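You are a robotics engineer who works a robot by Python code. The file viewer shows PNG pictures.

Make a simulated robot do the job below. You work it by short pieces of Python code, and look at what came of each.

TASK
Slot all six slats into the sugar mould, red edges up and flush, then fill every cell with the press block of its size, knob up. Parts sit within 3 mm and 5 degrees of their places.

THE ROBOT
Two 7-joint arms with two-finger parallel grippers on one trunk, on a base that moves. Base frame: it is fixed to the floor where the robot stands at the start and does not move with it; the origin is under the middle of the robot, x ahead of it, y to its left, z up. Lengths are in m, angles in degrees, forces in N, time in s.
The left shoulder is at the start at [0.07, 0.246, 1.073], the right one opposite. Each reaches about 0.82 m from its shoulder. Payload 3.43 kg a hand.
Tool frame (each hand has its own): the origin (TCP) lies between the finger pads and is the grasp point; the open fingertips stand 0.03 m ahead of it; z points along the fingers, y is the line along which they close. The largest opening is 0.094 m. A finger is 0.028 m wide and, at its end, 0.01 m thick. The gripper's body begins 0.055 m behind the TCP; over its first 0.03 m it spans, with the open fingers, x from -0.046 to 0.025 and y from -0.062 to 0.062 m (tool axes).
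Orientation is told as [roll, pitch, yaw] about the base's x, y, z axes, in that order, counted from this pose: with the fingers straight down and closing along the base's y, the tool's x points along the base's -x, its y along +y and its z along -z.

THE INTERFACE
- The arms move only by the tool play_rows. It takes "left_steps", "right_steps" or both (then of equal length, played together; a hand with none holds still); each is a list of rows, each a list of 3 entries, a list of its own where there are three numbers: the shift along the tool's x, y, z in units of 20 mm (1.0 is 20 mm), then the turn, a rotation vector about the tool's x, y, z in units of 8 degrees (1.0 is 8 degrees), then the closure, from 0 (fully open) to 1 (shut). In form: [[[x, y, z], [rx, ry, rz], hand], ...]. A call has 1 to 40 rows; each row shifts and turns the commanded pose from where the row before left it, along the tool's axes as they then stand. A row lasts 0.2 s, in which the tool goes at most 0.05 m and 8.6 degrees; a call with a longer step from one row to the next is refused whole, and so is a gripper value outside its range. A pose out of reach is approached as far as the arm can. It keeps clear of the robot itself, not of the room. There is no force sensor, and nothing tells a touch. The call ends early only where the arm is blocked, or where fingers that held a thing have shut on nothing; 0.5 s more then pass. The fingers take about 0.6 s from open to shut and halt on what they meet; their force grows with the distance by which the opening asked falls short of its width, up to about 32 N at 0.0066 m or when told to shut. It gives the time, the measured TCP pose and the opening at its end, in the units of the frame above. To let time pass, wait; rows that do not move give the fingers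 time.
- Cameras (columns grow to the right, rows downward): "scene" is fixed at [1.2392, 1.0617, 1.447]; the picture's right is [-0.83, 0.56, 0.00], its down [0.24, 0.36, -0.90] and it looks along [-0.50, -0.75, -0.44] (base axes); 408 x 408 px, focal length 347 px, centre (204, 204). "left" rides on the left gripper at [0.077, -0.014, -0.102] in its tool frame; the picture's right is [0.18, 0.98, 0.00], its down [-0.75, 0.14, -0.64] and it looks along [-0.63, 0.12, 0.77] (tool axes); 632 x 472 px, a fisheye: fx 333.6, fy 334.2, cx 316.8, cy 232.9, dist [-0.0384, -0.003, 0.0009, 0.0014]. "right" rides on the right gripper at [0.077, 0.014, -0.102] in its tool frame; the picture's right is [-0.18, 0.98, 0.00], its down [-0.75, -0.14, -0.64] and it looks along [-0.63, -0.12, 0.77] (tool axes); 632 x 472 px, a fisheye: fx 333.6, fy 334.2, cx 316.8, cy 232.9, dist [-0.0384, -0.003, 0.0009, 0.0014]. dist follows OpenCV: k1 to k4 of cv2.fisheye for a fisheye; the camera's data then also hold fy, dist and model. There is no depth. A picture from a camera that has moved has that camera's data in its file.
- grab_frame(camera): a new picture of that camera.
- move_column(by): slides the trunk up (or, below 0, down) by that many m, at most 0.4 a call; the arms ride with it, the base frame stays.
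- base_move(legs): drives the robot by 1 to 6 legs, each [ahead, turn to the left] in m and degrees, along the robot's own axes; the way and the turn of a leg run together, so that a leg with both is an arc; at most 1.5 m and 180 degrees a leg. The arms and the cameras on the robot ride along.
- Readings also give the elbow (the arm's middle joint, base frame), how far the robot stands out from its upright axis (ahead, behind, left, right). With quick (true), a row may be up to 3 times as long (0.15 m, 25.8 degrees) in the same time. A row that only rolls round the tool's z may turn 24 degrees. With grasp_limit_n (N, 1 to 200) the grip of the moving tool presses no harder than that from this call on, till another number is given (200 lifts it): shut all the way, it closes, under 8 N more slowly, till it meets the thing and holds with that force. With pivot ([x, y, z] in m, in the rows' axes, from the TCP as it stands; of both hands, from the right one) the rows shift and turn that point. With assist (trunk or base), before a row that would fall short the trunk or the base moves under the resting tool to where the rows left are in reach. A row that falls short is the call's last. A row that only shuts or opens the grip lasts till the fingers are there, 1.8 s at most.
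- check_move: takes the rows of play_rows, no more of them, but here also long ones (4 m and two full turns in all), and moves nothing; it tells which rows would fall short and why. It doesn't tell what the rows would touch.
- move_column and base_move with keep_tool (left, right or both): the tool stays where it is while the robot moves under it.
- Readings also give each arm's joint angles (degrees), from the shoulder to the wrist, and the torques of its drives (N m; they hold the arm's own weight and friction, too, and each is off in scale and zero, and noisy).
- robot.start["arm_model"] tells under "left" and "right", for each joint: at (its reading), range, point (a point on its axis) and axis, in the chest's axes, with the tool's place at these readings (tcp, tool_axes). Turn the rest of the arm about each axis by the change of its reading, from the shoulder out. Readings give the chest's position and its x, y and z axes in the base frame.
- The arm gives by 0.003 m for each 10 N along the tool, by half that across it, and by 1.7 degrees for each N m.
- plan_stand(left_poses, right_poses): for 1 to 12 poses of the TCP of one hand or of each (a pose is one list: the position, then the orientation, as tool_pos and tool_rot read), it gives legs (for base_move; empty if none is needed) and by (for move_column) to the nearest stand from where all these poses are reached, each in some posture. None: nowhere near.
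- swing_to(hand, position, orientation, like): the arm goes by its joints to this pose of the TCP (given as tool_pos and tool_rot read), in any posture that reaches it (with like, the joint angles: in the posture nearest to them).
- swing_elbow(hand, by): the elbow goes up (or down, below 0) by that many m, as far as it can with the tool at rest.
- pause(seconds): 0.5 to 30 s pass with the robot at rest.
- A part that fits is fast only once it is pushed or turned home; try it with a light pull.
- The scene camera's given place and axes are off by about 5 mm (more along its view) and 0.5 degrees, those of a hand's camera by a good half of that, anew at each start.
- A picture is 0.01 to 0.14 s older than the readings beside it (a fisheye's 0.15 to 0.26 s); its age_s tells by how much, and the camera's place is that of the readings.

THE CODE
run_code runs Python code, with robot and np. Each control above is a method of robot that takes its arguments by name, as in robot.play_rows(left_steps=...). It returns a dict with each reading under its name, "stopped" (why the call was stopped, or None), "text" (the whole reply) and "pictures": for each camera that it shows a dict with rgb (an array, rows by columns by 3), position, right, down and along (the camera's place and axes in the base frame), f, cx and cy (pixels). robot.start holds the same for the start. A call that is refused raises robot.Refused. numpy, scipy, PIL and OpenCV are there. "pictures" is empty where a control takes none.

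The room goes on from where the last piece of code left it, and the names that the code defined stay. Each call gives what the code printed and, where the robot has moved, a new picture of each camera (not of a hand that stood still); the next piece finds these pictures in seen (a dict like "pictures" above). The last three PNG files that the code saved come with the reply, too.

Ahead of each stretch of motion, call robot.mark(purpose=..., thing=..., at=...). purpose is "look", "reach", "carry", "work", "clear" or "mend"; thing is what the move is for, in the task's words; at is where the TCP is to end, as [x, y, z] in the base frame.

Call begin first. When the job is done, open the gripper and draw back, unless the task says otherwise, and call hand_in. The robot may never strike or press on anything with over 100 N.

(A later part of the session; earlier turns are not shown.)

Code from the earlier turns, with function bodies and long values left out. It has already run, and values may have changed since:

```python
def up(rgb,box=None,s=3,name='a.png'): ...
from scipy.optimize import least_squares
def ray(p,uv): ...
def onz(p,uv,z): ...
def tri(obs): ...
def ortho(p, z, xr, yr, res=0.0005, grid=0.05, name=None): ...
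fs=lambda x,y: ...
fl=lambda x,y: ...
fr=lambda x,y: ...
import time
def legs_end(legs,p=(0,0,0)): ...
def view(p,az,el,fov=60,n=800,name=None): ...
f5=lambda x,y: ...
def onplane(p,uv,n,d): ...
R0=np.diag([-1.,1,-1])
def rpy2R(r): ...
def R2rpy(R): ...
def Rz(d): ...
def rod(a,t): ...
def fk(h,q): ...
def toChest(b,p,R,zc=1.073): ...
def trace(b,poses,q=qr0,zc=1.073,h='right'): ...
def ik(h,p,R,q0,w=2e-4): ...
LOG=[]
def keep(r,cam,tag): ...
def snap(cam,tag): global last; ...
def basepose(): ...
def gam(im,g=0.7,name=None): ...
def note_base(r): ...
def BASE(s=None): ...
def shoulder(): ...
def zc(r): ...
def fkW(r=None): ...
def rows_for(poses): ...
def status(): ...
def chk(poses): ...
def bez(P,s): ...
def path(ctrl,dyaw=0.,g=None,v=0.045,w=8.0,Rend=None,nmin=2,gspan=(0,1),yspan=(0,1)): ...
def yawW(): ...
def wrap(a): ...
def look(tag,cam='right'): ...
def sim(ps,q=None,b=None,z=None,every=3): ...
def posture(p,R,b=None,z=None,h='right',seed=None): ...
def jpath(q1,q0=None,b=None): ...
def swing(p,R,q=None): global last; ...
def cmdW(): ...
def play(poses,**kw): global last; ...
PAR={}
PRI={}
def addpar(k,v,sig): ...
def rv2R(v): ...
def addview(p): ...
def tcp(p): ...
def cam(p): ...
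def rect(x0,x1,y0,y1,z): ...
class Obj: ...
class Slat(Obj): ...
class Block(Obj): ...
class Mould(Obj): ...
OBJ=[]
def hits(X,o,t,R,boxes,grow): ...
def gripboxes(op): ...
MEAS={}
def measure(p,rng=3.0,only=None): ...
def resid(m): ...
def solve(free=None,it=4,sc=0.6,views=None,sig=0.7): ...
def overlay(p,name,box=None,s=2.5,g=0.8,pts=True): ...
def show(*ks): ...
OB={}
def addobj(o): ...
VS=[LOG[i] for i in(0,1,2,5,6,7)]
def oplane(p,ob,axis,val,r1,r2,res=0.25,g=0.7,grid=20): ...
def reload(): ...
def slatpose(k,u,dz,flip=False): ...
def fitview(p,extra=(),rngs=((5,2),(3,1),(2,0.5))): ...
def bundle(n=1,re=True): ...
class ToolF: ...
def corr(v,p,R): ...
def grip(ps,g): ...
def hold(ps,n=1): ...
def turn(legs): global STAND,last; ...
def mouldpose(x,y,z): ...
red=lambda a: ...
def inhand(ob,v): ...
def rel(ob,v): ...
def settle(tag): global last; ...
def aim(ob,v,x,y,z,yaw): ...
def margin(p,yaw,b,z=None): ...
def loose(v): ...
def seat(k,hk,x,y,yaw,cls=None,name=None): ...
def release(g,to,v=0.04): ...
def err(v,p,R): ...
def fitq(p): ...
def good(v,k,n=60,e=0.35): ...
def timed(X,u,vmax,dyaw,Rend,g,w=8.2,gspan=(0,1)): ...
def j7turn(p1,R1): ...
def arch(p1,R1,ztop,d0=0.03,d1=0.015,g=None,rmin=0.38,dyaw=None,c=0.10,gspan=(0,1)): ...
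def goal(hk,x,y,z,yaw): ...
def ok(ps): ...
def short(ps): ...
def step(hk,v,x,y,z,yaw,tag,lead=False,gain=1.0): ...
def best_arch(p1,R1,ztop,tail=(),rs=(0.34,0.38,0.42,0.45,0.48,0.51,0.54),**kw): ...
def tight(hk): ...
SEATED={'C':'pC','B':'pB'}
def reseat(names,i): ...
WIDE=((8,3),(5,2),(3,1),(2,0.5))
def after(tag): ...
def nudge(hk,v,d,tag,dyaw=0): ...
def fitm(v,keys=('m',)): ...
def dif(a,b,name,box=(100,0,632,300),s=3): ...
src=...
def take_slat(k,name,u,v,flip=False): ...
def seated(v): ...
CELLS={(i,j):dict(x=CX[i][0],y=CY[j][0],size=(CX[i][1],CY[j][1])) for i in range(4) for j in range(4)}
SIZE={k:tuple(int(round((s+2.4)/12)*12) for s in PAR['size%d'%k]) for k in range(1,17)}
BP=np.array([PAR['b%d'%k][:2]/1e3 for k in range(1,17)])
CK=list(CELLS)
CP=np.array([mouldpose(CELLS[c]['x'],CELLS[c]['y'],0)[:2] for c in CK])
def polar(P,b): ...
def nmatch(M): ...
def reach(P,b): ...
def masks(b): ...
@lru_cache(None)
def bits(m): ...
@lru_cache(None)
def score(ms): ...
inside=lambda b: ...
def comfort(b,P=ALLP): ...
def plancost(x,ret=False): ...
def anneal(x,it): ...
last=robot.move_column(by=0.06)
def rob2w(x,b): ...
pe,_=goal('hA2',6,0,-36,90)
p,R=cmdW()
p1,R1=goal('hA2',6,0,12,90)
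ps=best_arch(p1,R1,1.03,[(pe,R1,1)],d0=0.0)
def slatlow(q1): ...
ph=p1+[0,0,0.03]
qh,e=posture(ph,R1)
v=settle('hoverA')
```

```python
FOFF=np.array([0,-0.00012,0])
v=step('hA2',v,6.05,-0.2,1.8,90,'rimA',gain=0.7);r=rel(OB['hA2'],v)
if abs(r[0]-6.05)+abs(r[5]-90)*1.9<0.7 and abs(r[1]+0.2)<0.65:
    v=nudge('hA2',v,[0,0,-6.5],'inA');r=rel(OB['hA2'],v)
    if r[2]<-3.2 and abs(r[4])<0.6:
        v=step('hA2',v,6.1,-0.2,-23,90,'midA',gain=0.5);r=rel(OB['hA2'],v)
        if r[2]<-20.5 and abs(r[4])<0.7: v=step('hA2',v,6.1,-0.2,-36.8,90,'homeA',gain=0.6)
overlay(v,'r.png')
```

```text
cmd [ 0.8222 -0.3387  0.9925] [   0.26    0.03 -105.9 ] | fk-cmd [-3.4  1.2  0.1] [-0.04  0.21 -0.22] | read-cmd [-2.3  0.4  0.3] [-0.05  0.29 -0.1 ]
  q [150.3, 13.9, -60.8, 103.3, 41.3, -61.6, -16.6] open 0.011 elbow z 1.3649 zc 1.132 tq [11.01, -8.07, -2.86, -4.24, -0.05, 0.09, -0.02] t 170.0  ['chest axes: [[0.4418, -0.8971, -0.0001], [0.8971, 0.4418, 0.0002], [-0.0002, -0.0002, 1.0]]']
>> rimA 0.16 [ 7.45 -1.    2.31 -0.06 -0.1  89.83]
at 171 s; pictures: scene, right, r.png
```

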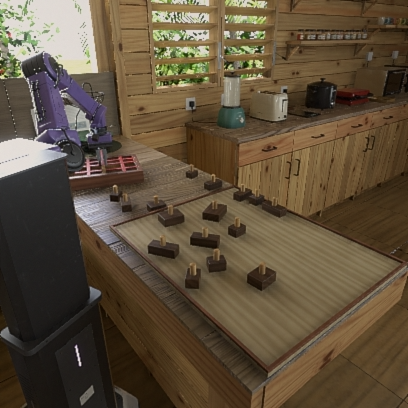

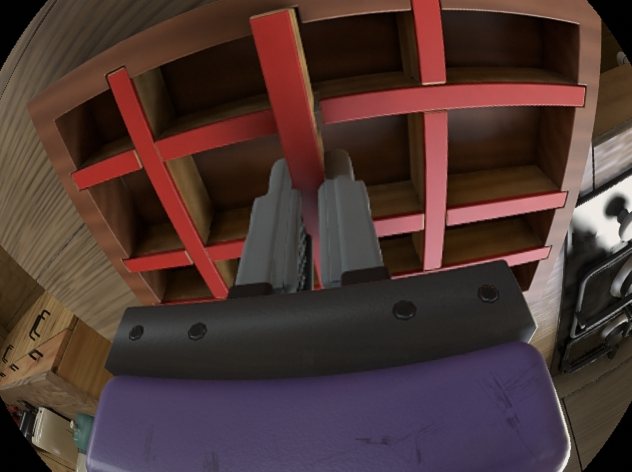

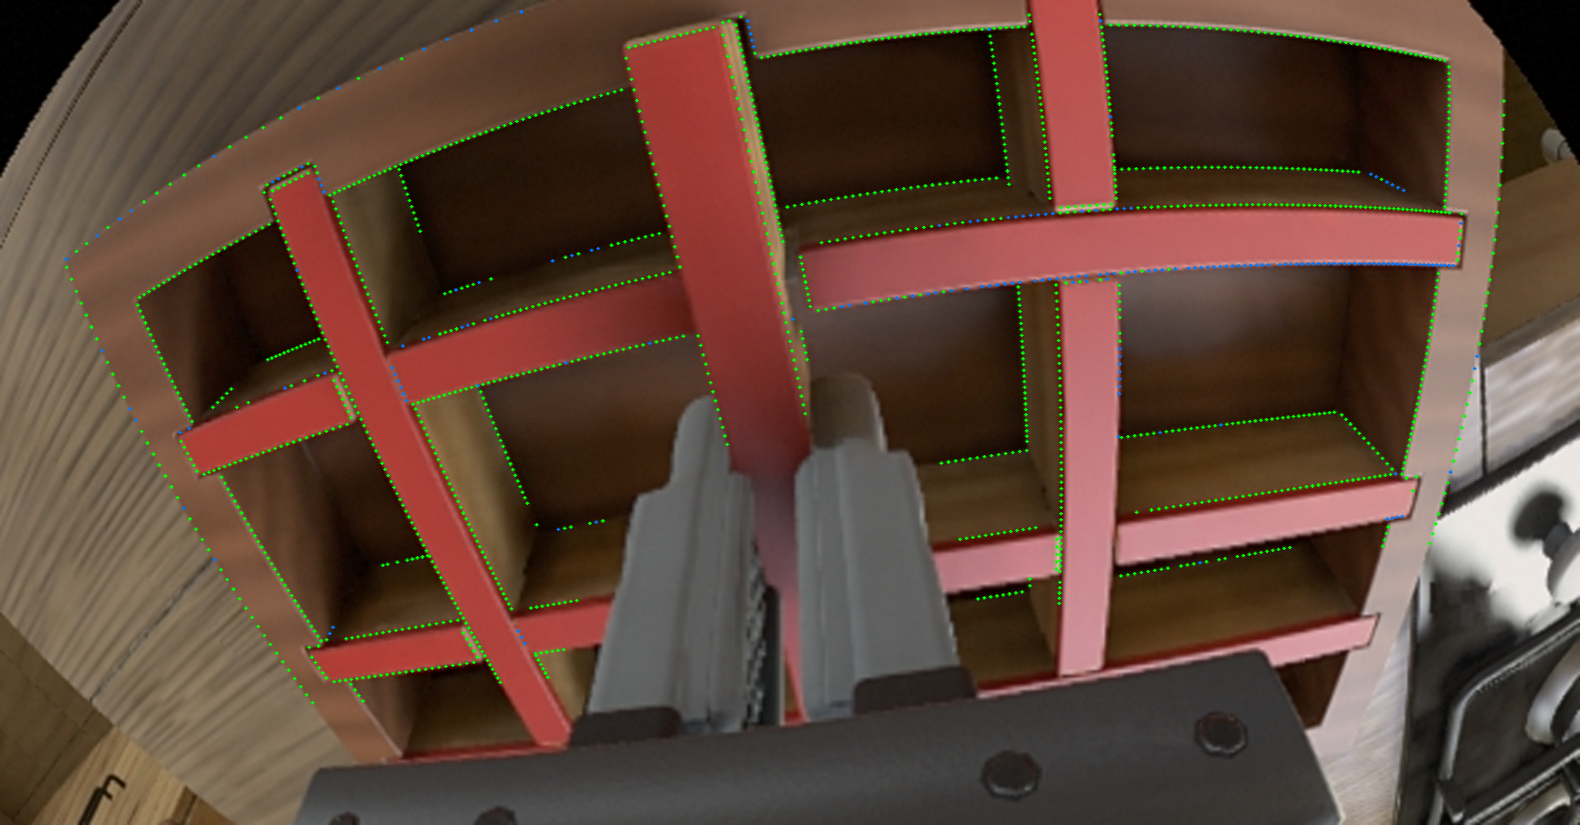

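```python
def enter(hk,v,x,y,yaw,tag,zin=-4.5,gain=0.9,gy=0.6):
    r=rel(OB[hk],v);p,R=cmdW();Rm=OB['m'].pose()[1];R1=Rz(gy*((yaw-r[5]+90)%180-90))@R;d=gain*np.array([x-r[0],y-r[1]])
    play([(p+Rm@np.r_[d,z]/1e3,R1,1) for z in(-0.4,min(-0.8,-r[2]),zin-r[2])])
    v=settle(tag);e=fitview(v,[hk]);print('>>',tag,round(e,2),rel(OB[hk],v).round(2));return v
v=enter('hA2',v,6.05,-0.2,90,'inA');r=rel(OB['hA2'],v)
if r[2]<-3.0 and abs(r[4])<0.6:
    v=step('hA2',v,6.1,-0.2,-23,90,'midA',gain=0.5);r=rel(OB['hA2'],v)
    if r[2]<-20.5 and abs(r[4])<0.7: v=step('hA2',v,6.1,-0.2,-36.8,90,'homeA',gain=0.6)
overlay(v,'r.png')
```

```text
cmd [ 0.8233 -0.3398  0.9857] [   0.26    0.03 -105.8 ] | fk-cmd [-3.7  1.1  0.6] [-0.12  0.24 -0.45] | read-cmd [-1.2  1.2  0.8] [-0.14  0.32 -0.3 ]
  q [149.8, 14.4, -60.3, 103.4, 41.3, -60.5, -16.9] open 0.011 elbow z 1.3608 zc 1.132 tq [11.42, -7.92, -2.76, -4.15, 0.0, 0.07, -0.04] t 171.6  ['chest axes: [[0.4417, -0.8971, -0.0002], [0.8971, 0.4417, 0.0003], [-0.0002, -0.0003, 1.0]]']
>> inA 0.16 [ 5.92  0.01 -4.   -0.05 -0.11 89.84]
cmd [ 0.8231 -0.3397  0.9667] [   0.29    0.08 -105.72] | fk-cmd [-3.2  0.7  0. ] [-0.07  0.27 -0.34] | read-cmd [ 0.3  0.5 -0.7] [-0.09  0.33 -0.28]
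  q [148.4, 16.2, -59.0, 103.7, 41.0, -57.4, -18.4] open 0.011 elbow z 1.3555 zc 1.132 tq [11.34, -8.0, -2.58, -4.53, 0.03, -0.01, 0.12] t 173.1  ['chest axes: [[0.4417, -0.8972, -0.0002], [0.8972, 0.4417, 0.0002], [-0.0001, -0.0002, 1.0]]']
>> midA 0.17 [  5.92   0.25 -23.68  -0.06  -0.03  89.88]
cmd [ 0.8229 -0.3394  0.9536] [   0.33    0.1  -105.65] | fk-cmd [-3.3 -0.2  1.6] [ 0.02  0.14 -0.38] | read-cmd [-0.1 -0.6  1.4] [-0.13  0.27 -0.15]
  q [147.5, 17.5, -58.2, 103.5, 40.9, -55.9, -19.1] open 0.011 elbow z 1.353 zc 1.132 tq [10.23, -7.14, -1.45, -3.31, -0.04, -0.34, -0.19] t 174.5  ['chest axes: [[0.4416, -0.8972, 0.0003], [0.8972, 0.4416, -0.0005], [0.0003, 0.0005, 1.0]]']
>> homeA 0.18 [  5.71   0.3  -34.56  -0.05   0.02  90.04]
at 175 s; pictures: scene, right, r.png
```

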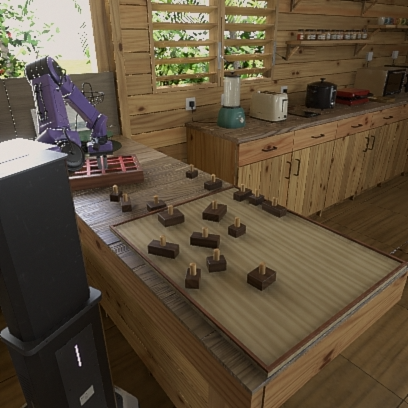

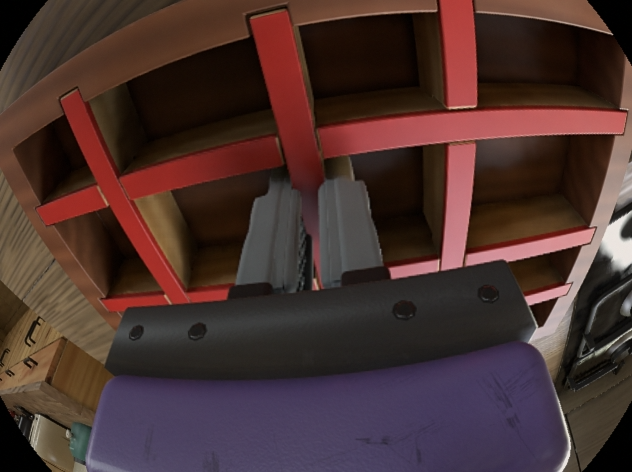

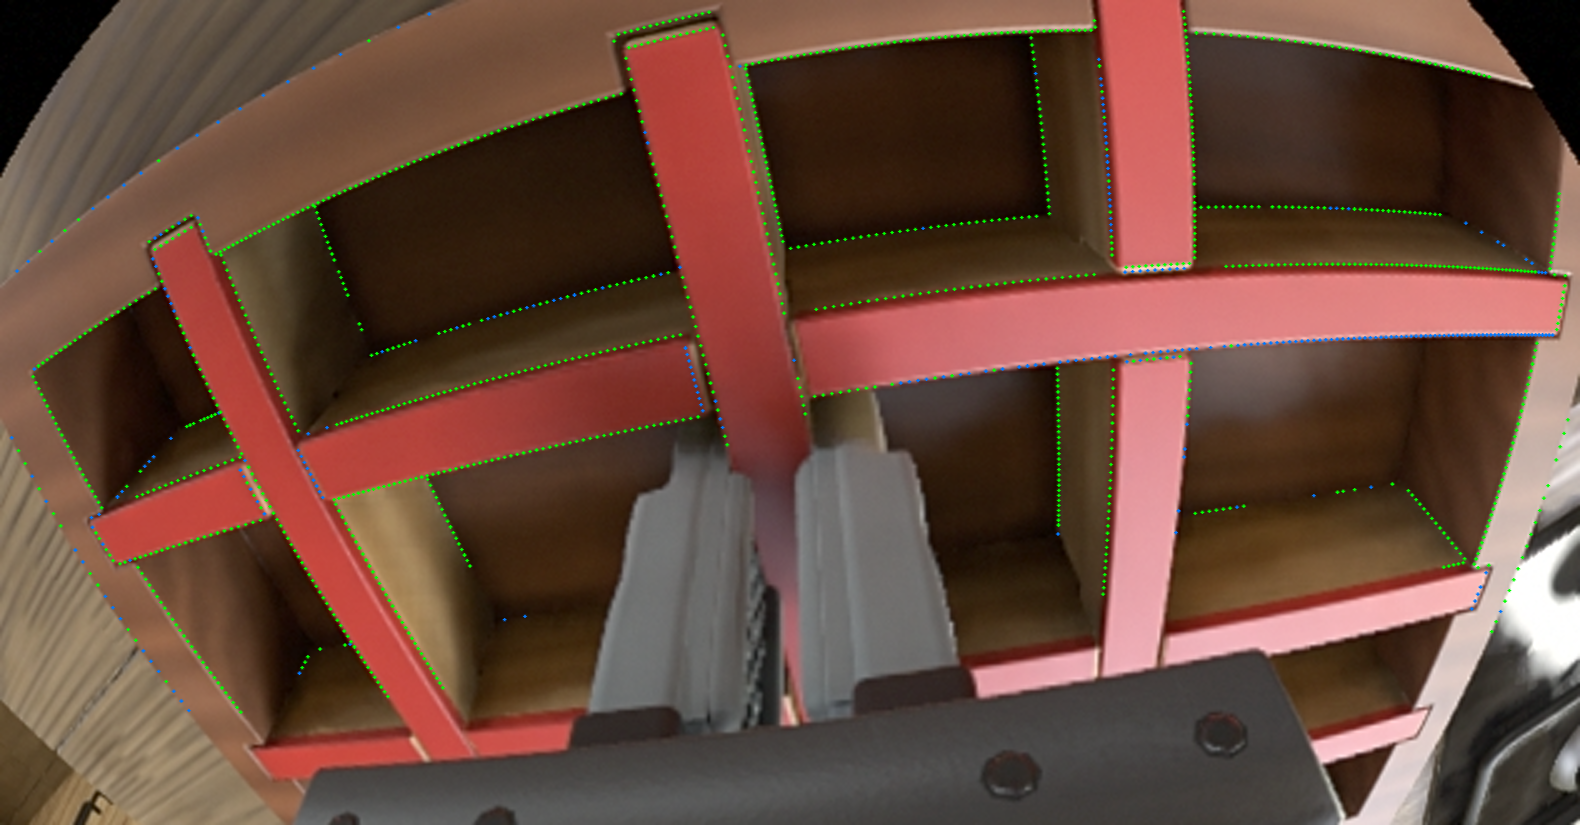

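```python
p,R=cmdW()
robot.mark(purpose='clear',thing='last slat',at=(p+[-0.01,0.015,0.09]).tolist())
reseat('CBEFD',len(LOG));seat('A','hA2',5.8,0.3,90);SEATED['A']='pA';release(0.66,[-0.01,0.015,0.09])
v=after('afterA');overlay(v,'m.png')
for k in range(1,17): PRI['size%d'%k]=(np.array(SIZE[k])-2.4,np.ones(2)*0.1);PAR['size%d'%k][:]=np.array(SIZE[k])-2.4
GH=69.0
def blockgrasp(k): t,R=OB[BKEY[k]].pose();return t+[0,0,GH/1e3]
BKEY={k:'b%d'%k for k in range(1,17)}
b0=BASE();s=least_squares(lambda x:(legs_end([x],b0)-[1.225,-0.02,238])*[1,1,0.003],[0.23,-58]);print(s.x,legs_end([s.x],b0))
robot.mark(purpose='reach',thing='first press block (70 x 34 mm)',at=blockgrasp(2).tolist())
turn([s.x])
b=BASE();print({k:(round(float(r),3),round(float(a))) for k,r,a in zip(range(1,17),*polar(BP,b))});print({k:(round(float(r),3),round(float(a))) for k,r,a in zip(CK,*polar(CP,b))})
v=loose(look('S0'));print(fitview(v,(),WIDE));fitq(v);overlay(v,'r.png')
vl=loose(look('leftS0','left'));print(fitview(vl,(),WIDE));fitq(vl);overlay(vl,'l.png')
```

```text
cmd [ 0.8129 -0.3244  1.0436] [   0.33    0.1  -105.65] | fk-cmd [-2.2 -0.1  0.8] [-0.02  0.08 -0.09] | read-cmd [0.8 0.4 0.2] [-0.02 -0.07 -0.05]
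  q [155.0, 10.2, -65.0, 102.5, 41.0, -70.0, -14.3] open 0.0318 elbow z 1.378 zc 1.132 tq [10.71, -7.92, -3.26, -4.7, -0.07, -0.07, 0.08] t 176.8  ['chest axes: [[0.4417, -0.8971, -0.0001], [0.8971, 0.4417, 0.0001], [0.0, -0.0001, 1.0]]']
0.1724837931663844 {'C': [0.7, 12.1, -34.9, 0.0, -0.1, 0.2], 'B': [-53.6, -0.4, -34.8, -0.2, 0.0, 89.8], 'E': [0.0, -60.0, -35.0, -0.0, -0.0, 0.0], 'F': [89.9, 0.0, -34.6, -0.0, 0.0, 89.9], 'D': [0.7, 60.2, -34.8, -0.4, 0.0, 0.2], 'A': [6.1, 0.2, -33.4, 0.2, 0.2, 89.7]}
[  0.2328 -57.8218] [  1.2237  -0.0199 238.2914]
base [  1.226   -0.0242 238.6136]
cmd [0.5547 0.0481 1.0436] [   0.33    0.1  -163.15] | fk-cmd [-1.4  2.2  0.7] [ 0.1  -0.04 -0.1 ] | read-cmd [-0.8  1.7 -0.1] [ 0.05 -0.09 -0.15]
  q [155.0, 10.3, -65.0, 102.4, 40.9, -70.1, -14.2] open 0.0318 elbow z 1.3793 zc 1.132 tq [10.27, -7.93, -2.79, -4.51, 0.0, -0.01, 0.0] t 180.5  []
{1: (0.529, -36), 2: (0.5, -53), 3: (0.205, -7), 4: (0.148, -30), 5: (0.213, -61), 6: (0.53, -72), 7: (0.561, -77), 8: (0.595, -86), 9: (0.39, -86), 10: (0.242, -91), 11: (0.457, -102), 12: (0.378, -113), 13: (0.298, -130), 14: (0.457, -126), 15: (0.449, -136), 16: (0.58, -124)}
{(0, 0): (0.365, 25), (0, 1): (0.424, 24), (0, 2): (0.484, 23), (0, 3): (0.531, 22), (1, 0): (0.36, 13), (1, 1): (0.42, 13), (1, 2): (0.48, 13), (1, 3): (0.528, 14), (2, 0): (0.37, 2), (2, 1): (0.429, 4), (2, 2): (0.488, 5), (2, 3): (0.535, 6), (3, 0): (0.393, -9), (3, 1): (0.449, -5), (3, 2): (0.505, -3), (3, 3): (0.551, -1)}
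0.2692633453964168
{'b1': (77, 79, 0.26), 'b2': (14, 32, 0.43), 'b6': (136, 148, 0.3), 'b7': (90, 109, 0.41), 'b8': (109, 115, 0.37), 'b9': (119, 134, 0.15)}
0.2403453816264219
{'m': (173, 216, 0.24), 'pC_72': (74, 106, 0.13), 'pB_72': (82, 91, 0.16), 'pF_72': (38, 44, 0.25), 'pD_72': (86, 122, 0.29), 'pA': (69, 76, 0.64)}
at 180 s; pictures: scene, right, left, m.png, r.png, l.png
```

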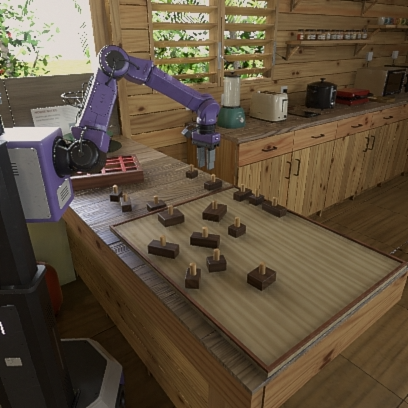

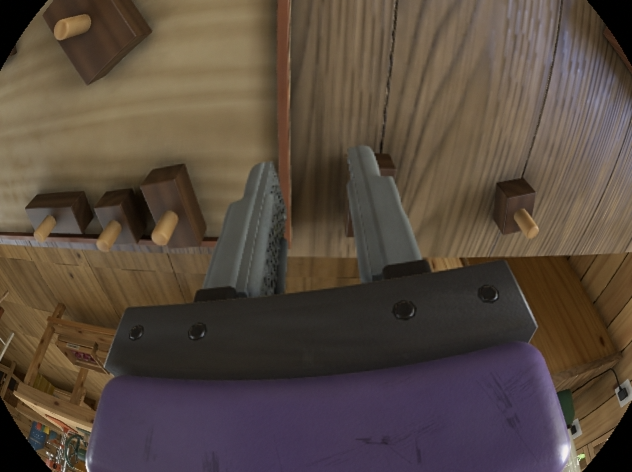

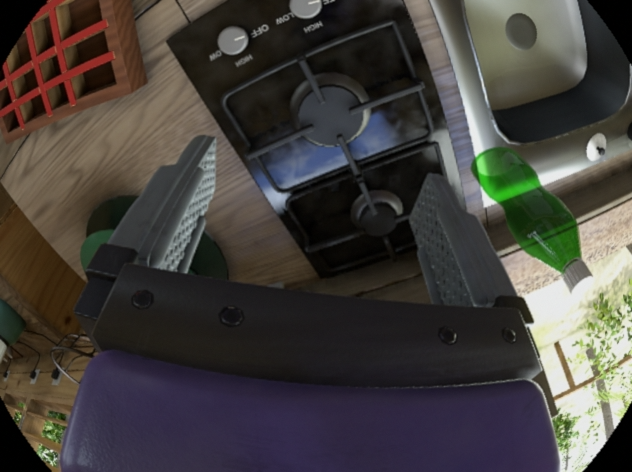

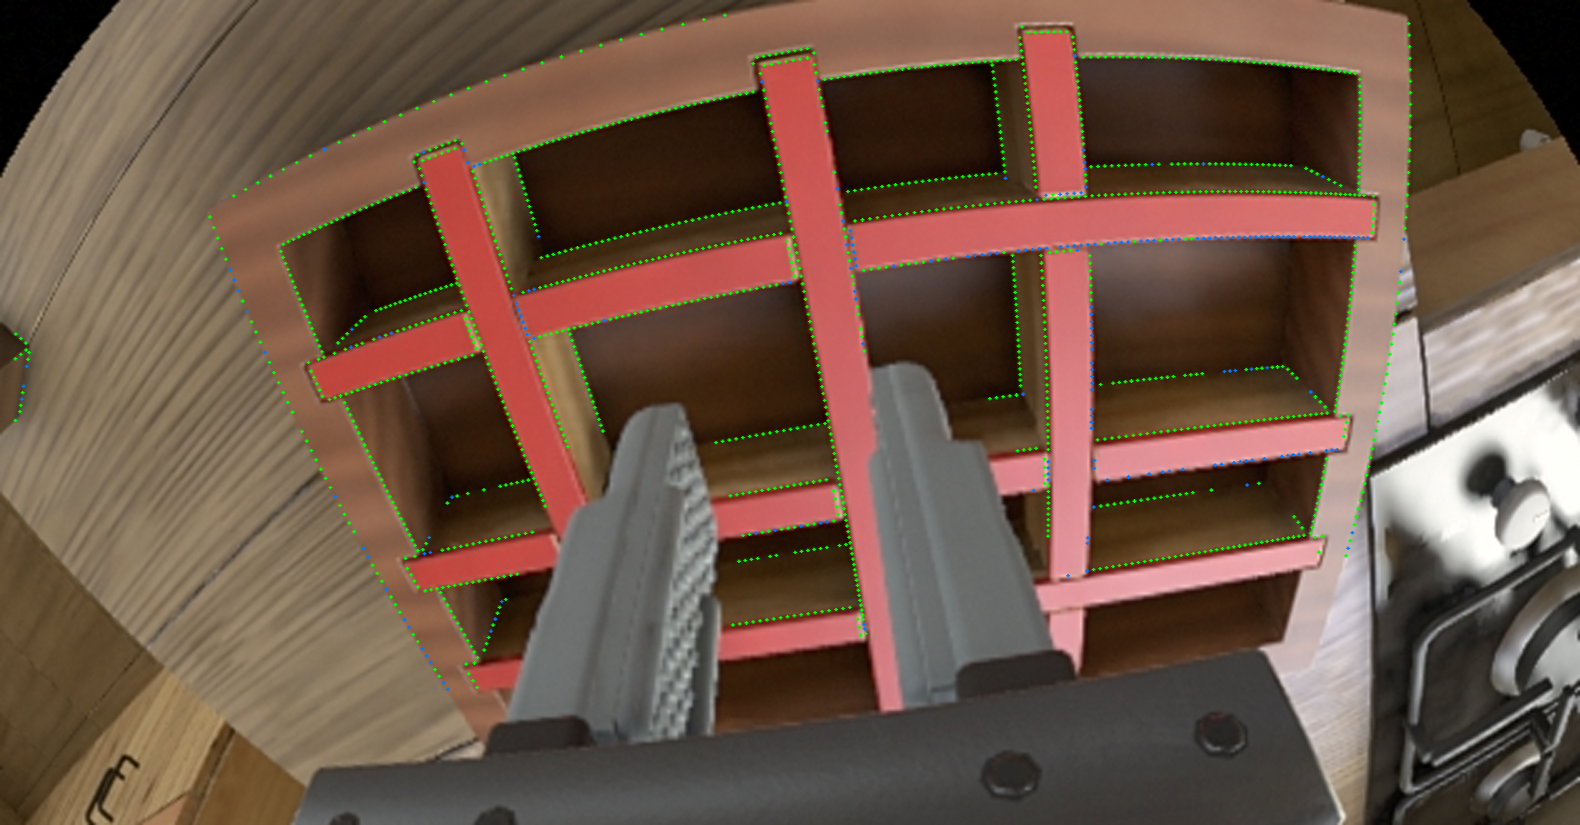

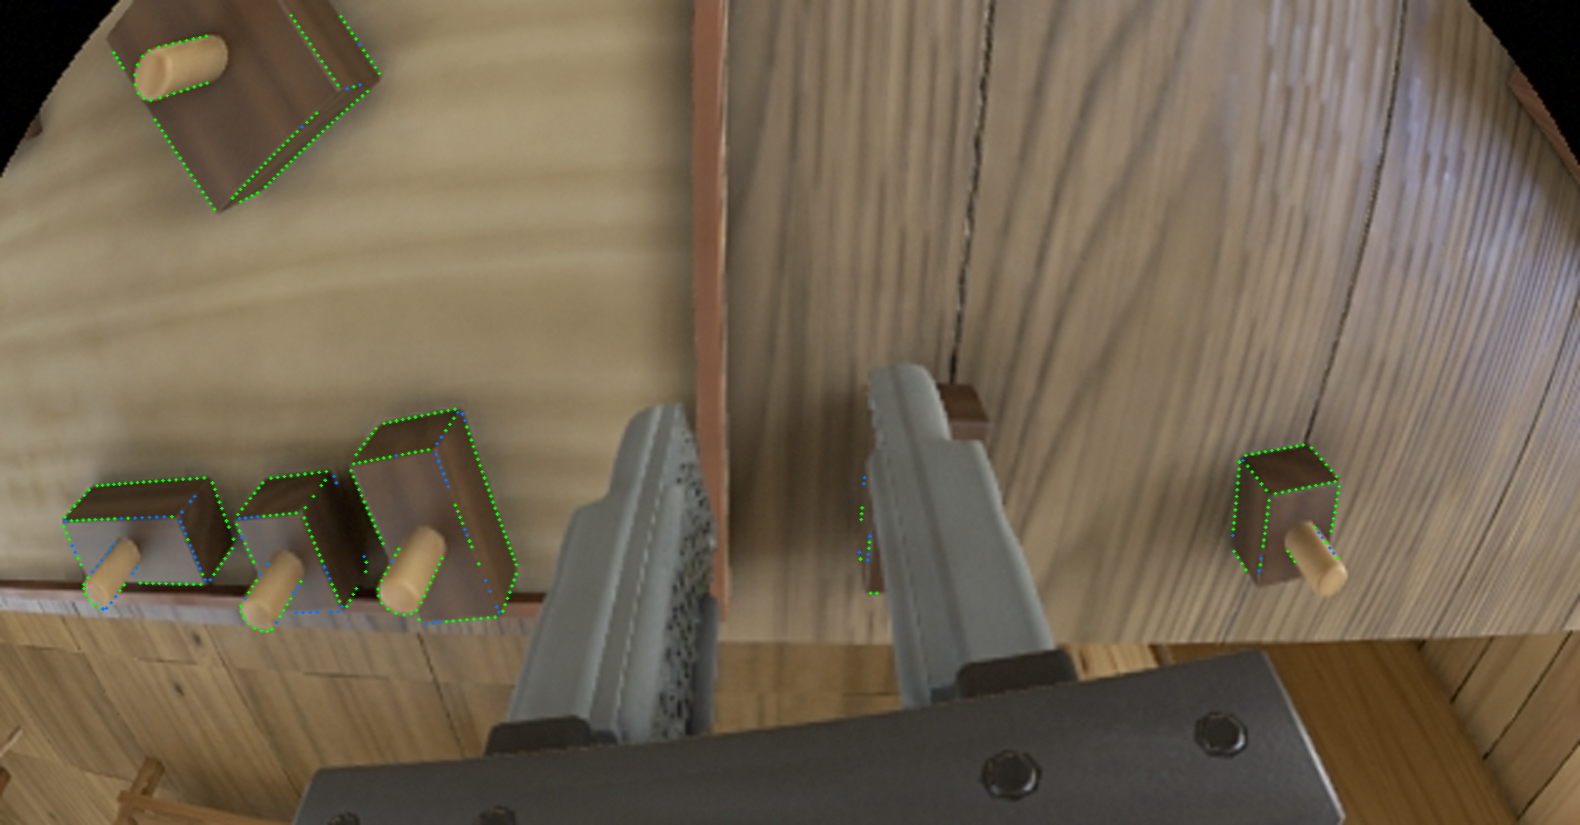

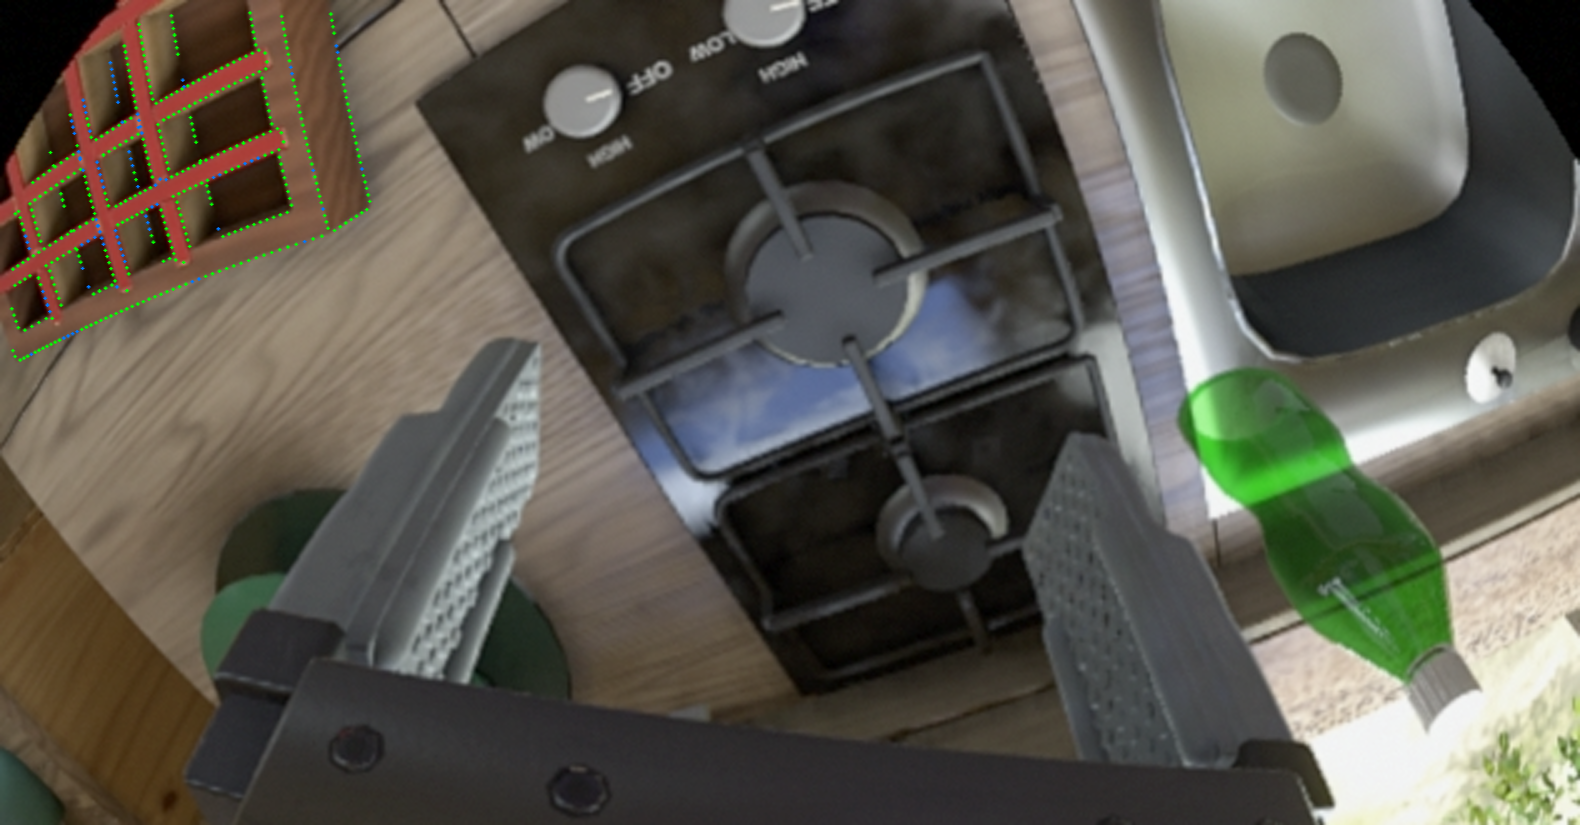

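```python
def reseat(names,i):
    for n in names:
        k=SEATED[n];o=OB[k];o.i1=i;k2='p%s_%d'%(n,i);m=PAR[k].copy();m[3:]=[0.4,0,0]
        addpar(k2,m,[0.3,0.3,0.12,0.15,0.3,0.05]);addobj(o.__class__(o.name,k2,'mould',i));SEATED[n]=k2
def cellc(c):
    def at(n,u,ax):
        r=rel(OB[SEATED[n]],None);a=np.radians((r[5]+45)%90-45)
        return r[1]+a*(u-r[0]) if ax==1 else r[0]-a*(u-r[1])
    x,y=CELLS[c]['x'],CELLS[c]['y']
    X=[-150]+[at(n,y,0) for n in 'BAF']+[150];Y=[-108]+[at(n,x,1) for n in 'ECD']+[108]
    return (X[c[0]]+X[c[0]+1])/2,(Y[c[1]]+Y[c[1]+1])/2
def plan_yaws(k,c):
    s=shoulder();az=lambda x:np.degrees(np.arctan2(x[1]-s[1],x[0]-s[0]))%360;p,R=cmdW();y0=yawW();j0=last['right_joint angles'][6]
    by=PAR[BKEY[k]][2];sz=CELLS[c]['size'];cy=0 if sz[0]>=sz[1] else 90;d0=(PAR['m'][2]+cy-by+90)%180-90;best=[]
    gp=blockgrasp(k);cp=mouldpose(CELLS[c]['x'],CELLS[c]['y'],0);a0=(by-y0+45)%90-45
    for a in a0+90*np.arange(-3,4):
        for d in(d0,d0-180,d0+180):
            j1=j0+az(gp)-az(p)-a;j2=j1+az(cp)-az(gp)-d
            best.append((0.6*(abs(a)+abs(d))+0.4*(abs(j1-j0)+abs(j2-j1))+3*max(0,abs(j1-5)-105)+3*max(0,abs(j2+15)-105),a,d,j1,j2))
    _,a,d,j1,j2=min(best);print('block',k,'cell',c,'turn %.0f then %.0f, j7 %.0f %.0f'%(a,d,j1,j2));return a,d,round((y0+a-by)/90)*90,round(wrap(by+d-PAR['m'][2])/90)*90
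def bname(k): return 'press block %d x %d mm'%(SIZE[k][0]-2,SIZE[k][1]-2)
JOB={}
def approach(k,c,leaving=True):
    a,d,off,cy=plan_yaws(k,c);JOB.update(k=k,c=c,off=off,cy=cy,d=d);gp=blockgrasp(k);gR=rpy2R([0,0,PAR[BKEY[k]][2]+off])
    ps=best_arch(gp+[0,0,0.035],gR,1.04,[(gp,gR,0.66),(gp+[0,0,0.04],gR,0.66),(gp+[0,0,0.07],gR,0.66)],d0=0.02 if leaving else 0,d1=0.008,dyaw=a);assert ps
    robot.mark(purpose='reach',thing=bname(k),at=gp.tolist());play(ps);return pre()
def pre():
    k=JOB['k'];bk=BKEY[k];v=settle('pre%d'%k);x0=PAR[bk].copy();fitview(v,(),WIDE);e=fitview(v,[bk],((3,1),(2,0.5)));print('pre',round(e,2),(PAR[bk]-x0).round(2),PAR['v%d'%v['i']].round(2));fitq(v)
    assert good(v,bk,60,0.45) and np.abs(PAR['v%d'%v['i']][:3]).max()<5,'block not where expected';return v
def take(v):
    k=JOB['k'];bk=BKEY[k];gp=blockgrasp(k);gR=rpy2R([0,0,PAR[bk][2]+JOB['off']]);err(v,gp,gR)
    p1,R1=corr(v,gp-gR@FOFF,gR);play(path([p1],Rend=R1,v=0.025));play(grip([],1.0))
    assert 0.011<last['right_opening']<0.018
    v=look('grip%d'%k);fitview(v);h=inhand(OB[bk],v);fitq(v);print('in hand',h.round(2));OB[bk].i1=v['i']+1
    hk='h%d'%k;m=h.copy();m[1]=-0.12;addpar(hk,m,[0.7,0.3,0.4,0.2,0.4,2]);addobj(Block(str(k),hk,'hand',v['i']+1));JOB['hk']=hk;MEAS.pop((v['i'],bk),None);return v
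def status():
    p,R=cmdW();pf,Rf=fkW()
    print('  t',last['t'],'cmd',p,'fk-cmd',((pf-p)*1000).round(1),'q',np.round(last['right_joint angles']).astype(int).tolist(),'open',last['right_opening'],'zc %.3f'%zc(last),'STOP '+str(last['stopped']) if last['stopped'] else '',last['text'].split('\n')[19:] or '')
v=approach(2,(2,2),False);overlay(v,'m.png');v=take(v)
```

```text
block 2 cell (2, 2) turn -12 then -21, j7 4 83
arch rmin 0.38 5 rows [(0.34, False), (0.38, False)]
  t 182.0 cmd [ 0.4819 -0.0023  0.9989] fk-cmd [-1.4  1.4 -0.3] q [141, 20, -57, 84, 46, -72, 4] open 0.0318 zc 1.132  
pre 0.37 [-0.2  -0.5  -0.32] [-0.82  0.44 -0.34 -0.13 -0.    0.01]
{'b1': (138, 144, 0.29), 'b2': (148, 155, 0.39), 'b6': (150, 179, 0.37), 'b7': (72, 83, 0.49), 'b8': (41, 47, 0.34), 'b9': (17, 17, 0.07)}
target in tool [ 0.97  2.37 33.52] [ 0.12 -0.26  0.17]
  t 183.6 cmd [ 0.4832 -0.0048  0.9654] fk-cmd [-1.5  2.3  0.4] q [138, 20, -55, 86, 47, -67, 2] open 0.0318 zc 1.132  
  t 184.1 cmd [ 0.4832 -0.0048  0.9654] fk-cmd [-1.7  1.5  0.2] q [138, 20, -55, 86, 47, -67, 2] open 0.0137 zc 1.132  
{'b1': (156, 163, 0.22), 'b2': (85, 102, 0.34), 'b6': (173, 195, 0.48), 'b7': (64, 75, 0.62), 'b8': (17, 22, 0.37)}
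in hand [   0.08   -0.07  -69.81    0.25    0.12 -179.75]
at 184 s; pictures: scene, right, m.png
```

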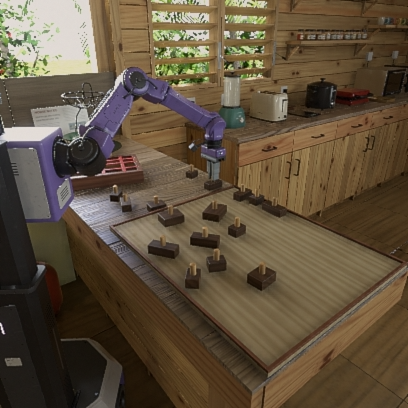

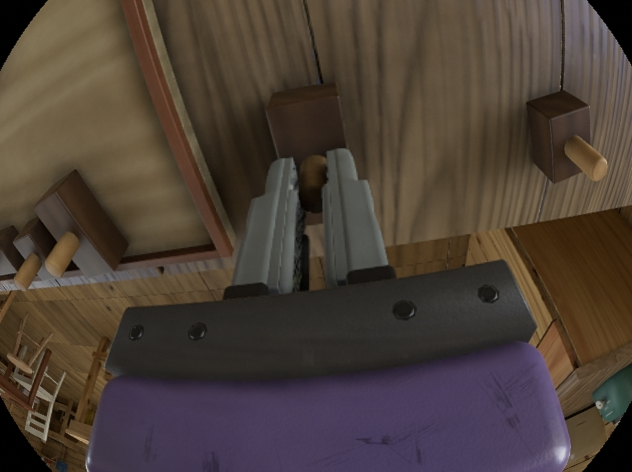

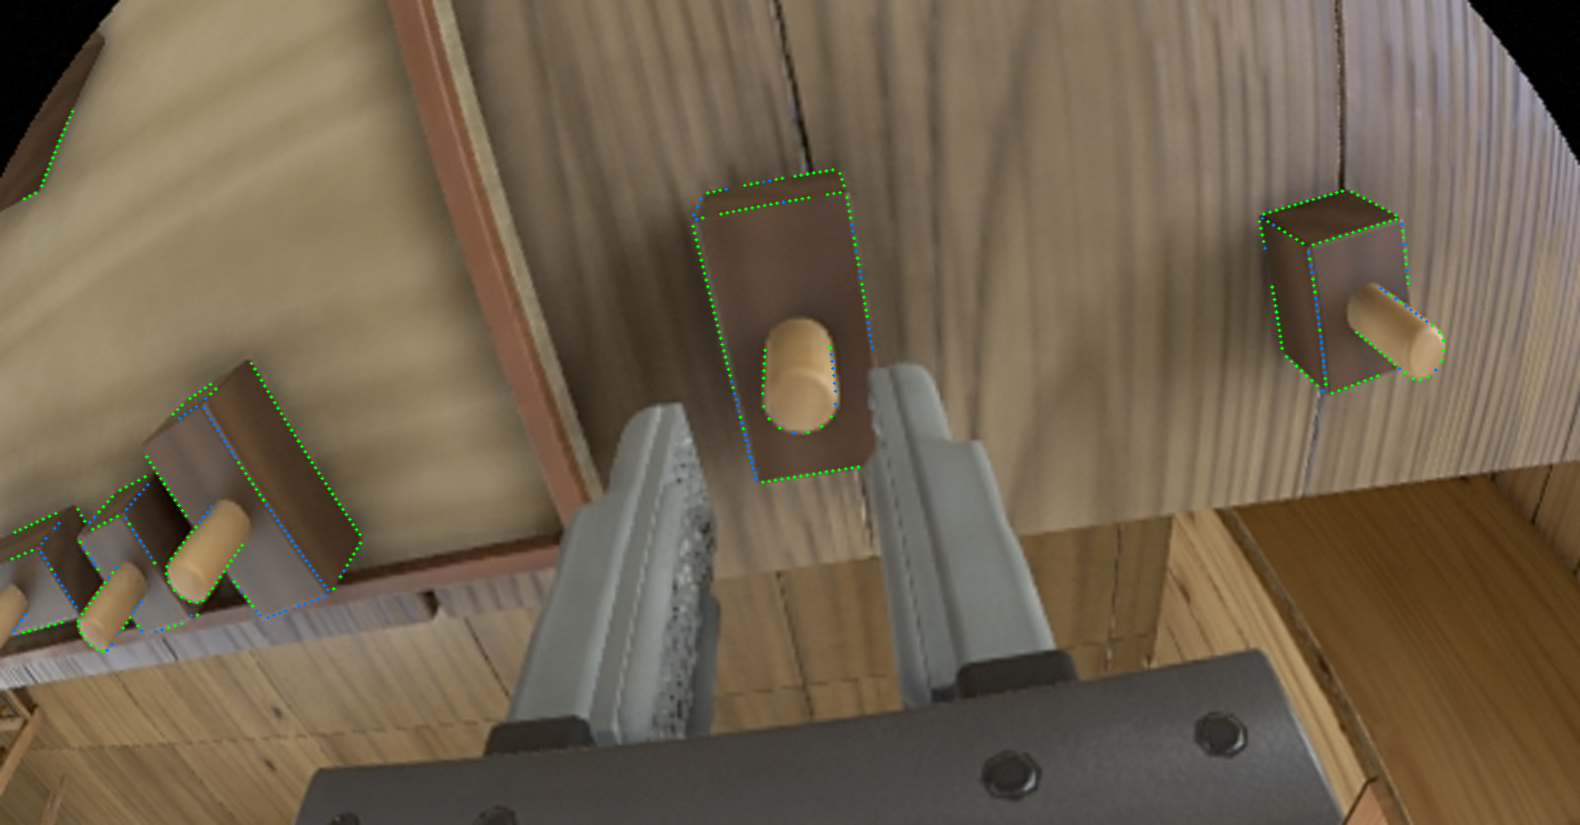

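```python
old=src[src.index("        a,b=PAR['size'+s.name]/2;h,r,k=PAR['blk'];E=rect"):src.index("        d=max(np.hypot(o[0],o[1])")]
new='''        a,b=PAR['size'+s.name]/2;h,r,k,rho=PAR['blk'];S_=np.array([a,b,h/2]);P=BE*S_+[0,0,h/2];w=o-P[:,0]
        c1=(w*BN1).sum(1);c2=(w*BN2).sum(1);nn=np.hypot(c1,c2);sil=c1*c2<0;s.inner=np.where((c1>0)&(c2>0))[0]
        m1=np.where(sil,np.abs(c2)/nn,0.707);m2=np.where(sil,np.abs(c1)/nn,0.707)
        E=(P+rho*((m1-1)[:,None]*BN1+(m2-1)[:,None]*BN2)[:,None]).tolist();s.back=np.where((c1<=0)&(c2<=0))[0]
'''
src=src.replace(old,new).replace("h,r,k=PAR['blk'];return","h,r,k,rho=PAR['blk'];return")
src=src.replace("class Block(Obj):","""BE=np.array(rect(-1,1,-1,1,1)+rect(-1,1,-1,1,-1)+[[(x,y,-1),(x,y,1)] for x in(-1,1) for y in(-1,1)],float)
BN1=np.array([np.eye(3)[np.nonzero(e.mean(0))[0][0]]*e.mean(0) for e in BE]);BN2=np.array([np.eye(3)[np.nonzero(e.mean(0))[0][1]]*e.mean(0) for e in BE])
class Block(Obj):""")
src=src.replace("ok&=~hits(X,o,t,R,bx[:1],-0.05)&((ei>=12)","ok&=~np.isin(ei,b.back)&((ei>=12)")
src=src.replace("w=np.clip(m1[ok]/(thr*2.5),0.4,1),","w=np.clip(m1[ok]/(thr*2.5),0.4,1)*(np.where(np.isin(ei[ok],b.inner),0.25,1) if isinstance(b,Block) else 1),")
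reload();addpar('blk',list(PAR['blk'])+[1.0],[2,2,2,1])
for k in range(1,17): PRI['size%d'%k]=(np.array(SIZE[k])-2.2,np.ones(2)*0.5)
bk=['b%d'%k for k in range(1,17)];t0=time.time()
for p in VS:
    if p is not v: measure(p,2,only=bk)
print(solve(it=3,sc=0.5),time.time()-t0);show('blk','z','he_right',*['size%d'%k for k in range(1,17)])
overlay(LOG[-2],'m.png');up(gam(v['rgb'],0.6),(240,60,632,230),4,'r.png')
```

```text
0.1767946320922987 21.880210399627686
blk [27.24  7.42 27.7   0.48] +- [0.1  0.02 0.08 0.15]
z [894.69 906.71 915.21] +- [0.19 0.2  0.15]
he_right [-0.46 -0.35  0.53 -0.59 -0.04  0.04] +- [0.12 0.09 0.16 0.03 0.03 0.03]
size1 [45.68 33.74] +- [0.18 0.17]
size2 [69.81 33.28] +- [0.22 0.18]
size3 [45.98 33.36] +- [0.14 0.16]
size4 [69.55 33.85] +- [0.28 0.2 ]
size5 [58.01 46.14] +- [0.29 0.31]
size6 [69.8  34.09] +- [0.16 0.18]
size7 [45.85 34.15] +- [0.18 0.24]
size8 [81.75 33.97] +- [0.23 0.17]
size9 [81.97 57.58] +- [0.19 0.17]
size10 [69.7  57.91] +- [0.22 0.3 ]
size11 [45.84 33.77] +- [0.2  0.21]
size12 [81.69 33.94] +- [0.24 0.17]
size13 [81.7  33.68] +- [0.43 0.33]
size14 [45.78 33.86] +- [0.24 0.16]
size15 [45.79 33.72] +- [0.29 0.32]
size16 [57.76 45.77] +- [0.16 0.11]
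at 184 s; pictures: m.png, r.png
```

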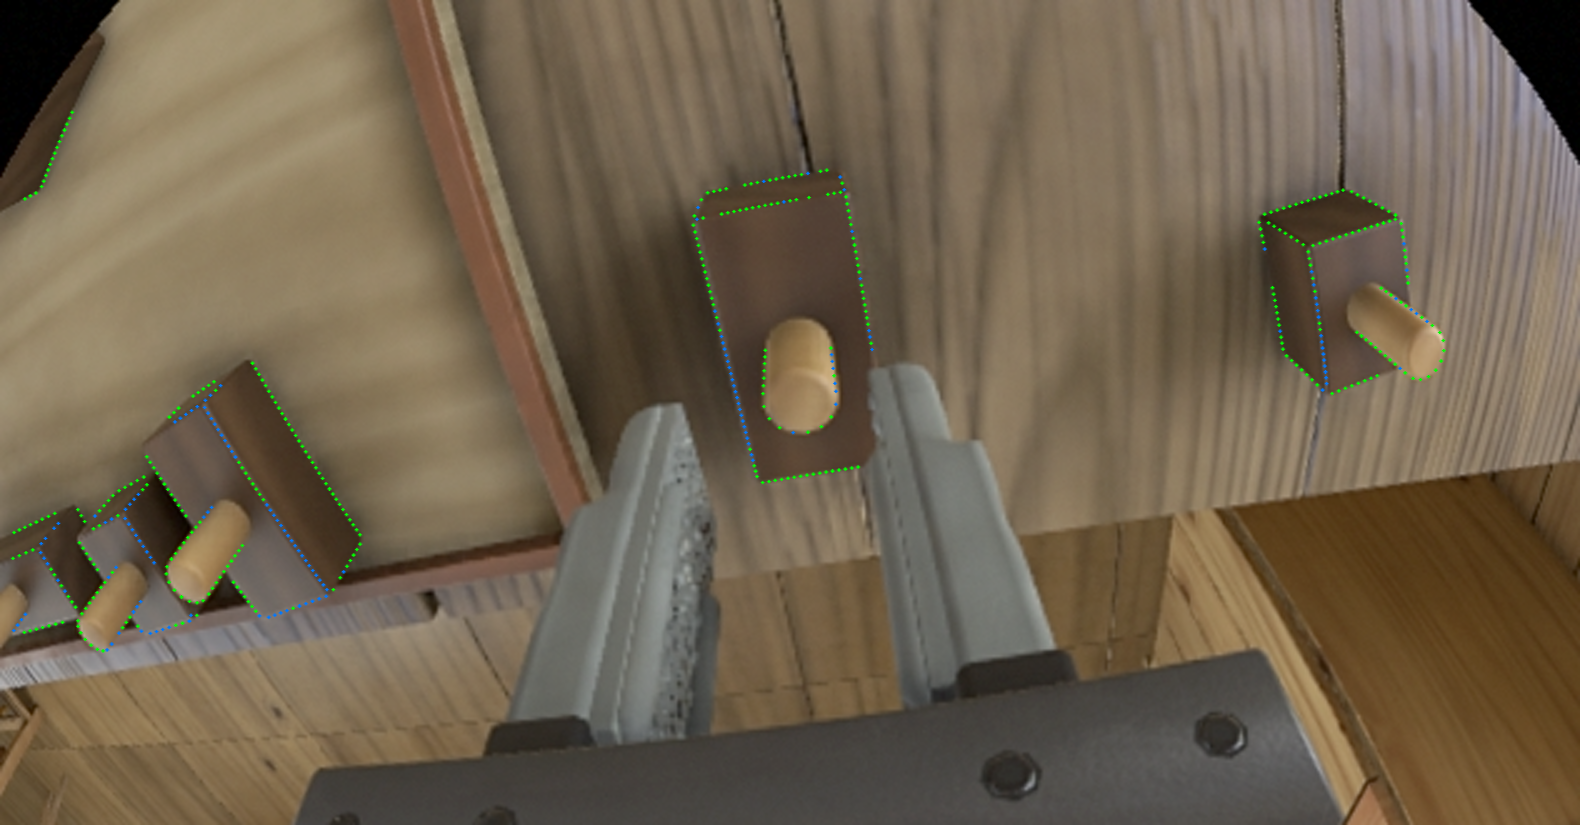

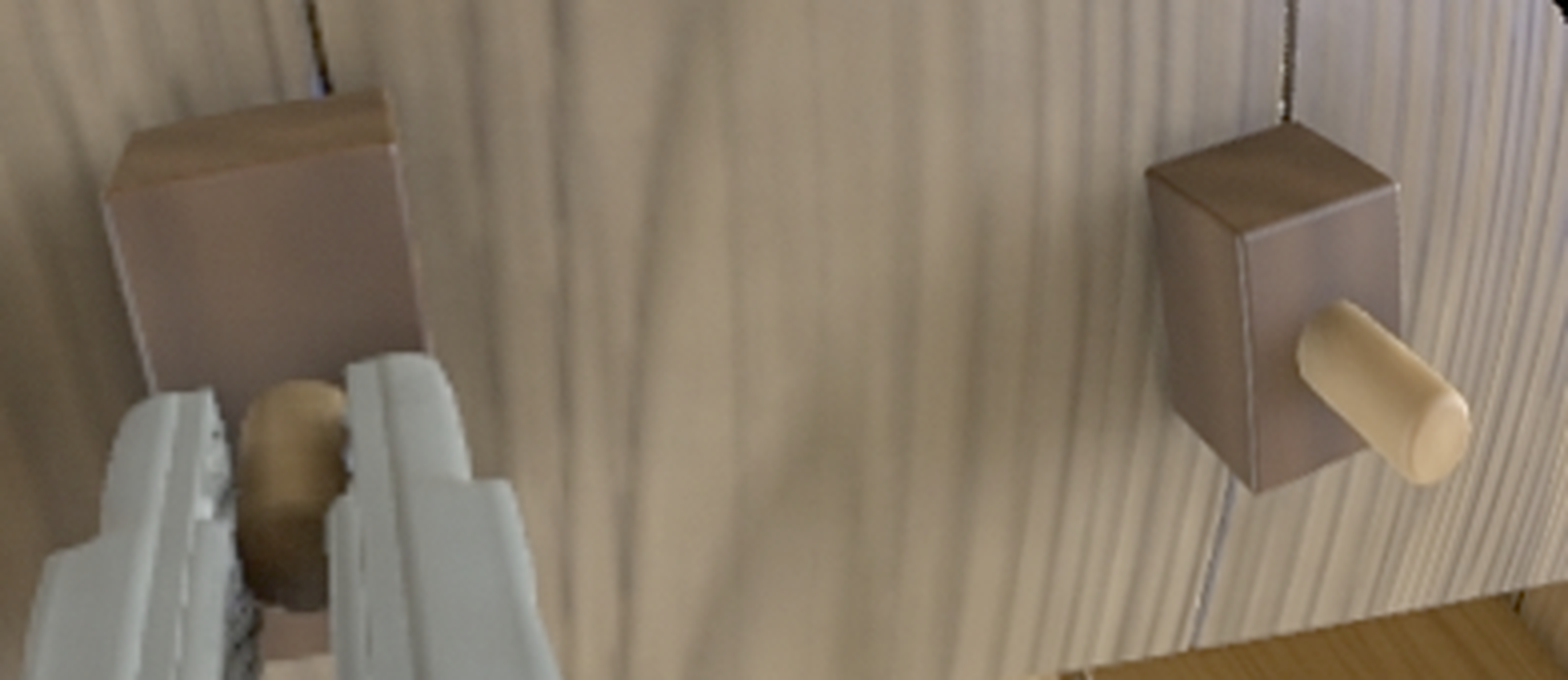

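```python
for k in range(1,17): PRI['size%d'%k]=(np.array(SIZE[k])-2.2,np.ones(2)*0.05);PAR['size%d'%k][:]=np.array(SIZE[k])-2.2
def off(v):
    r=rel(OB[JOB['hk']],v);x,y=cellc(JOB['c']);return np.array([r[0]-x,r[1]-y,r[2],r[3],r[4],(r[5]-JOB['cy']+90)%180-90])
def carry(zt=1.06):
    k,c,hk,cy=JOB['k'],JOB['c'],JOB['hk'],JOB['cy'];x,y=cellc(c)
    p1,R1=goal(hk,x,y,9,cy);pe,_=goal(hk,x,y,-36,cy);d=JOB['d']+wrap(R2rpy(R1)[2]-yawW()-JOB['d'])
    ps=best_arch(p1,R1,zt+0.005,[(pe,R1,1),(p1,R1,1)],d0=0.045,d1=0.012,dyaw=d,c=0.08);assert ps
    robot.mark(purpose='carry',thing=bname(k)+', to its cell',at=pe.tolist());play(ps);return hover()
def hover():
    k,hk=JOB['k'],JOB['hk']
    reseat('CBEFDA',len(LOG));v=settle('hover%d'%k);fitview(v,[hk],WIDE);e=fitview(v,[hk]+list(SEATED.values())+[o.key for o in OBJ if o.kind=='mould' and isinstance(o,Block)],((2,0.7),(2,0.5)))
    fitq(v);show(hk);print('hover',round(e,2),off(v).round(2),PAR['v%d'%v['i']].round(2))
    assert good(v,'m',60,0.5) and good(v,hk,25,0.5) and np.abs(PAR['v%d'%v['i']][:3]).max()<5;return v
v=carry();overlay(v,'r.png');seated(v)
```

```text
arch rmin 0.38 16 rows [(0.34, False), (0.38, False)]
  t 187.8 cmd [ 0.7632 -0.3932  1.0287] fk-cmd [-2.9  1.8  1.1] q [147, -10, -3, 86, 32, -73, 92] open 0.0137 zc 1.132  
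{'b3': (88, 94, 0.2), 'b4': (40, 43, 0.28), 'b5': (67, 79, 0.19), 'b9': (8, 10, 0.22), 'b10': (45, 57, 0.27), 'b11': (19, 30, 0.63), 'b12': (12, 18, 0.05), 'm': (308, 396, 0.26), 'h2': (96, 101, 0.32), 'pC_77': (100, 114, 0.12), 'pB_77': (112, 121, 0.2), 'pE_77': (249, 253, 0.14), 'pF_77': (165, 168, 0.22), 'pD_77': (76, 96, 0.27), 'pA_77': (357, 364, 0.26)}
h2 [  -0.14    0.04  -69.57    0.21    0.18 -181.54] +- [0.15 0.2  0.34 0.19 0.3  0.44]
hover 0.22 [ 3.05 -0.3   8.98  0.36 -0.07 -1.91] [-1.44 -0.08 -0.02 -0.11 -0.02 -0.03]
{'C': [0.3, 12.1, -34.3, -0.1, -0.0, 0.2], 'B': [-53.4, -0.2, -34.3, -0.2, -0.0, 89.8], 'E': [-0.1, -59.8, -34.3, -0.1, -0.0, -0.0], 'F': [89.8, -0.1, -34.3, -0.1, -0.0, 89.9], 'D': [0.2, 60.3, -34.3, -0.0, -0.0, 0.2], 'A': [5.7, 0.3, -34.3, -0.1, -0.0, 90.0]}
at 188 s; pictures: scene, right, r.png
```

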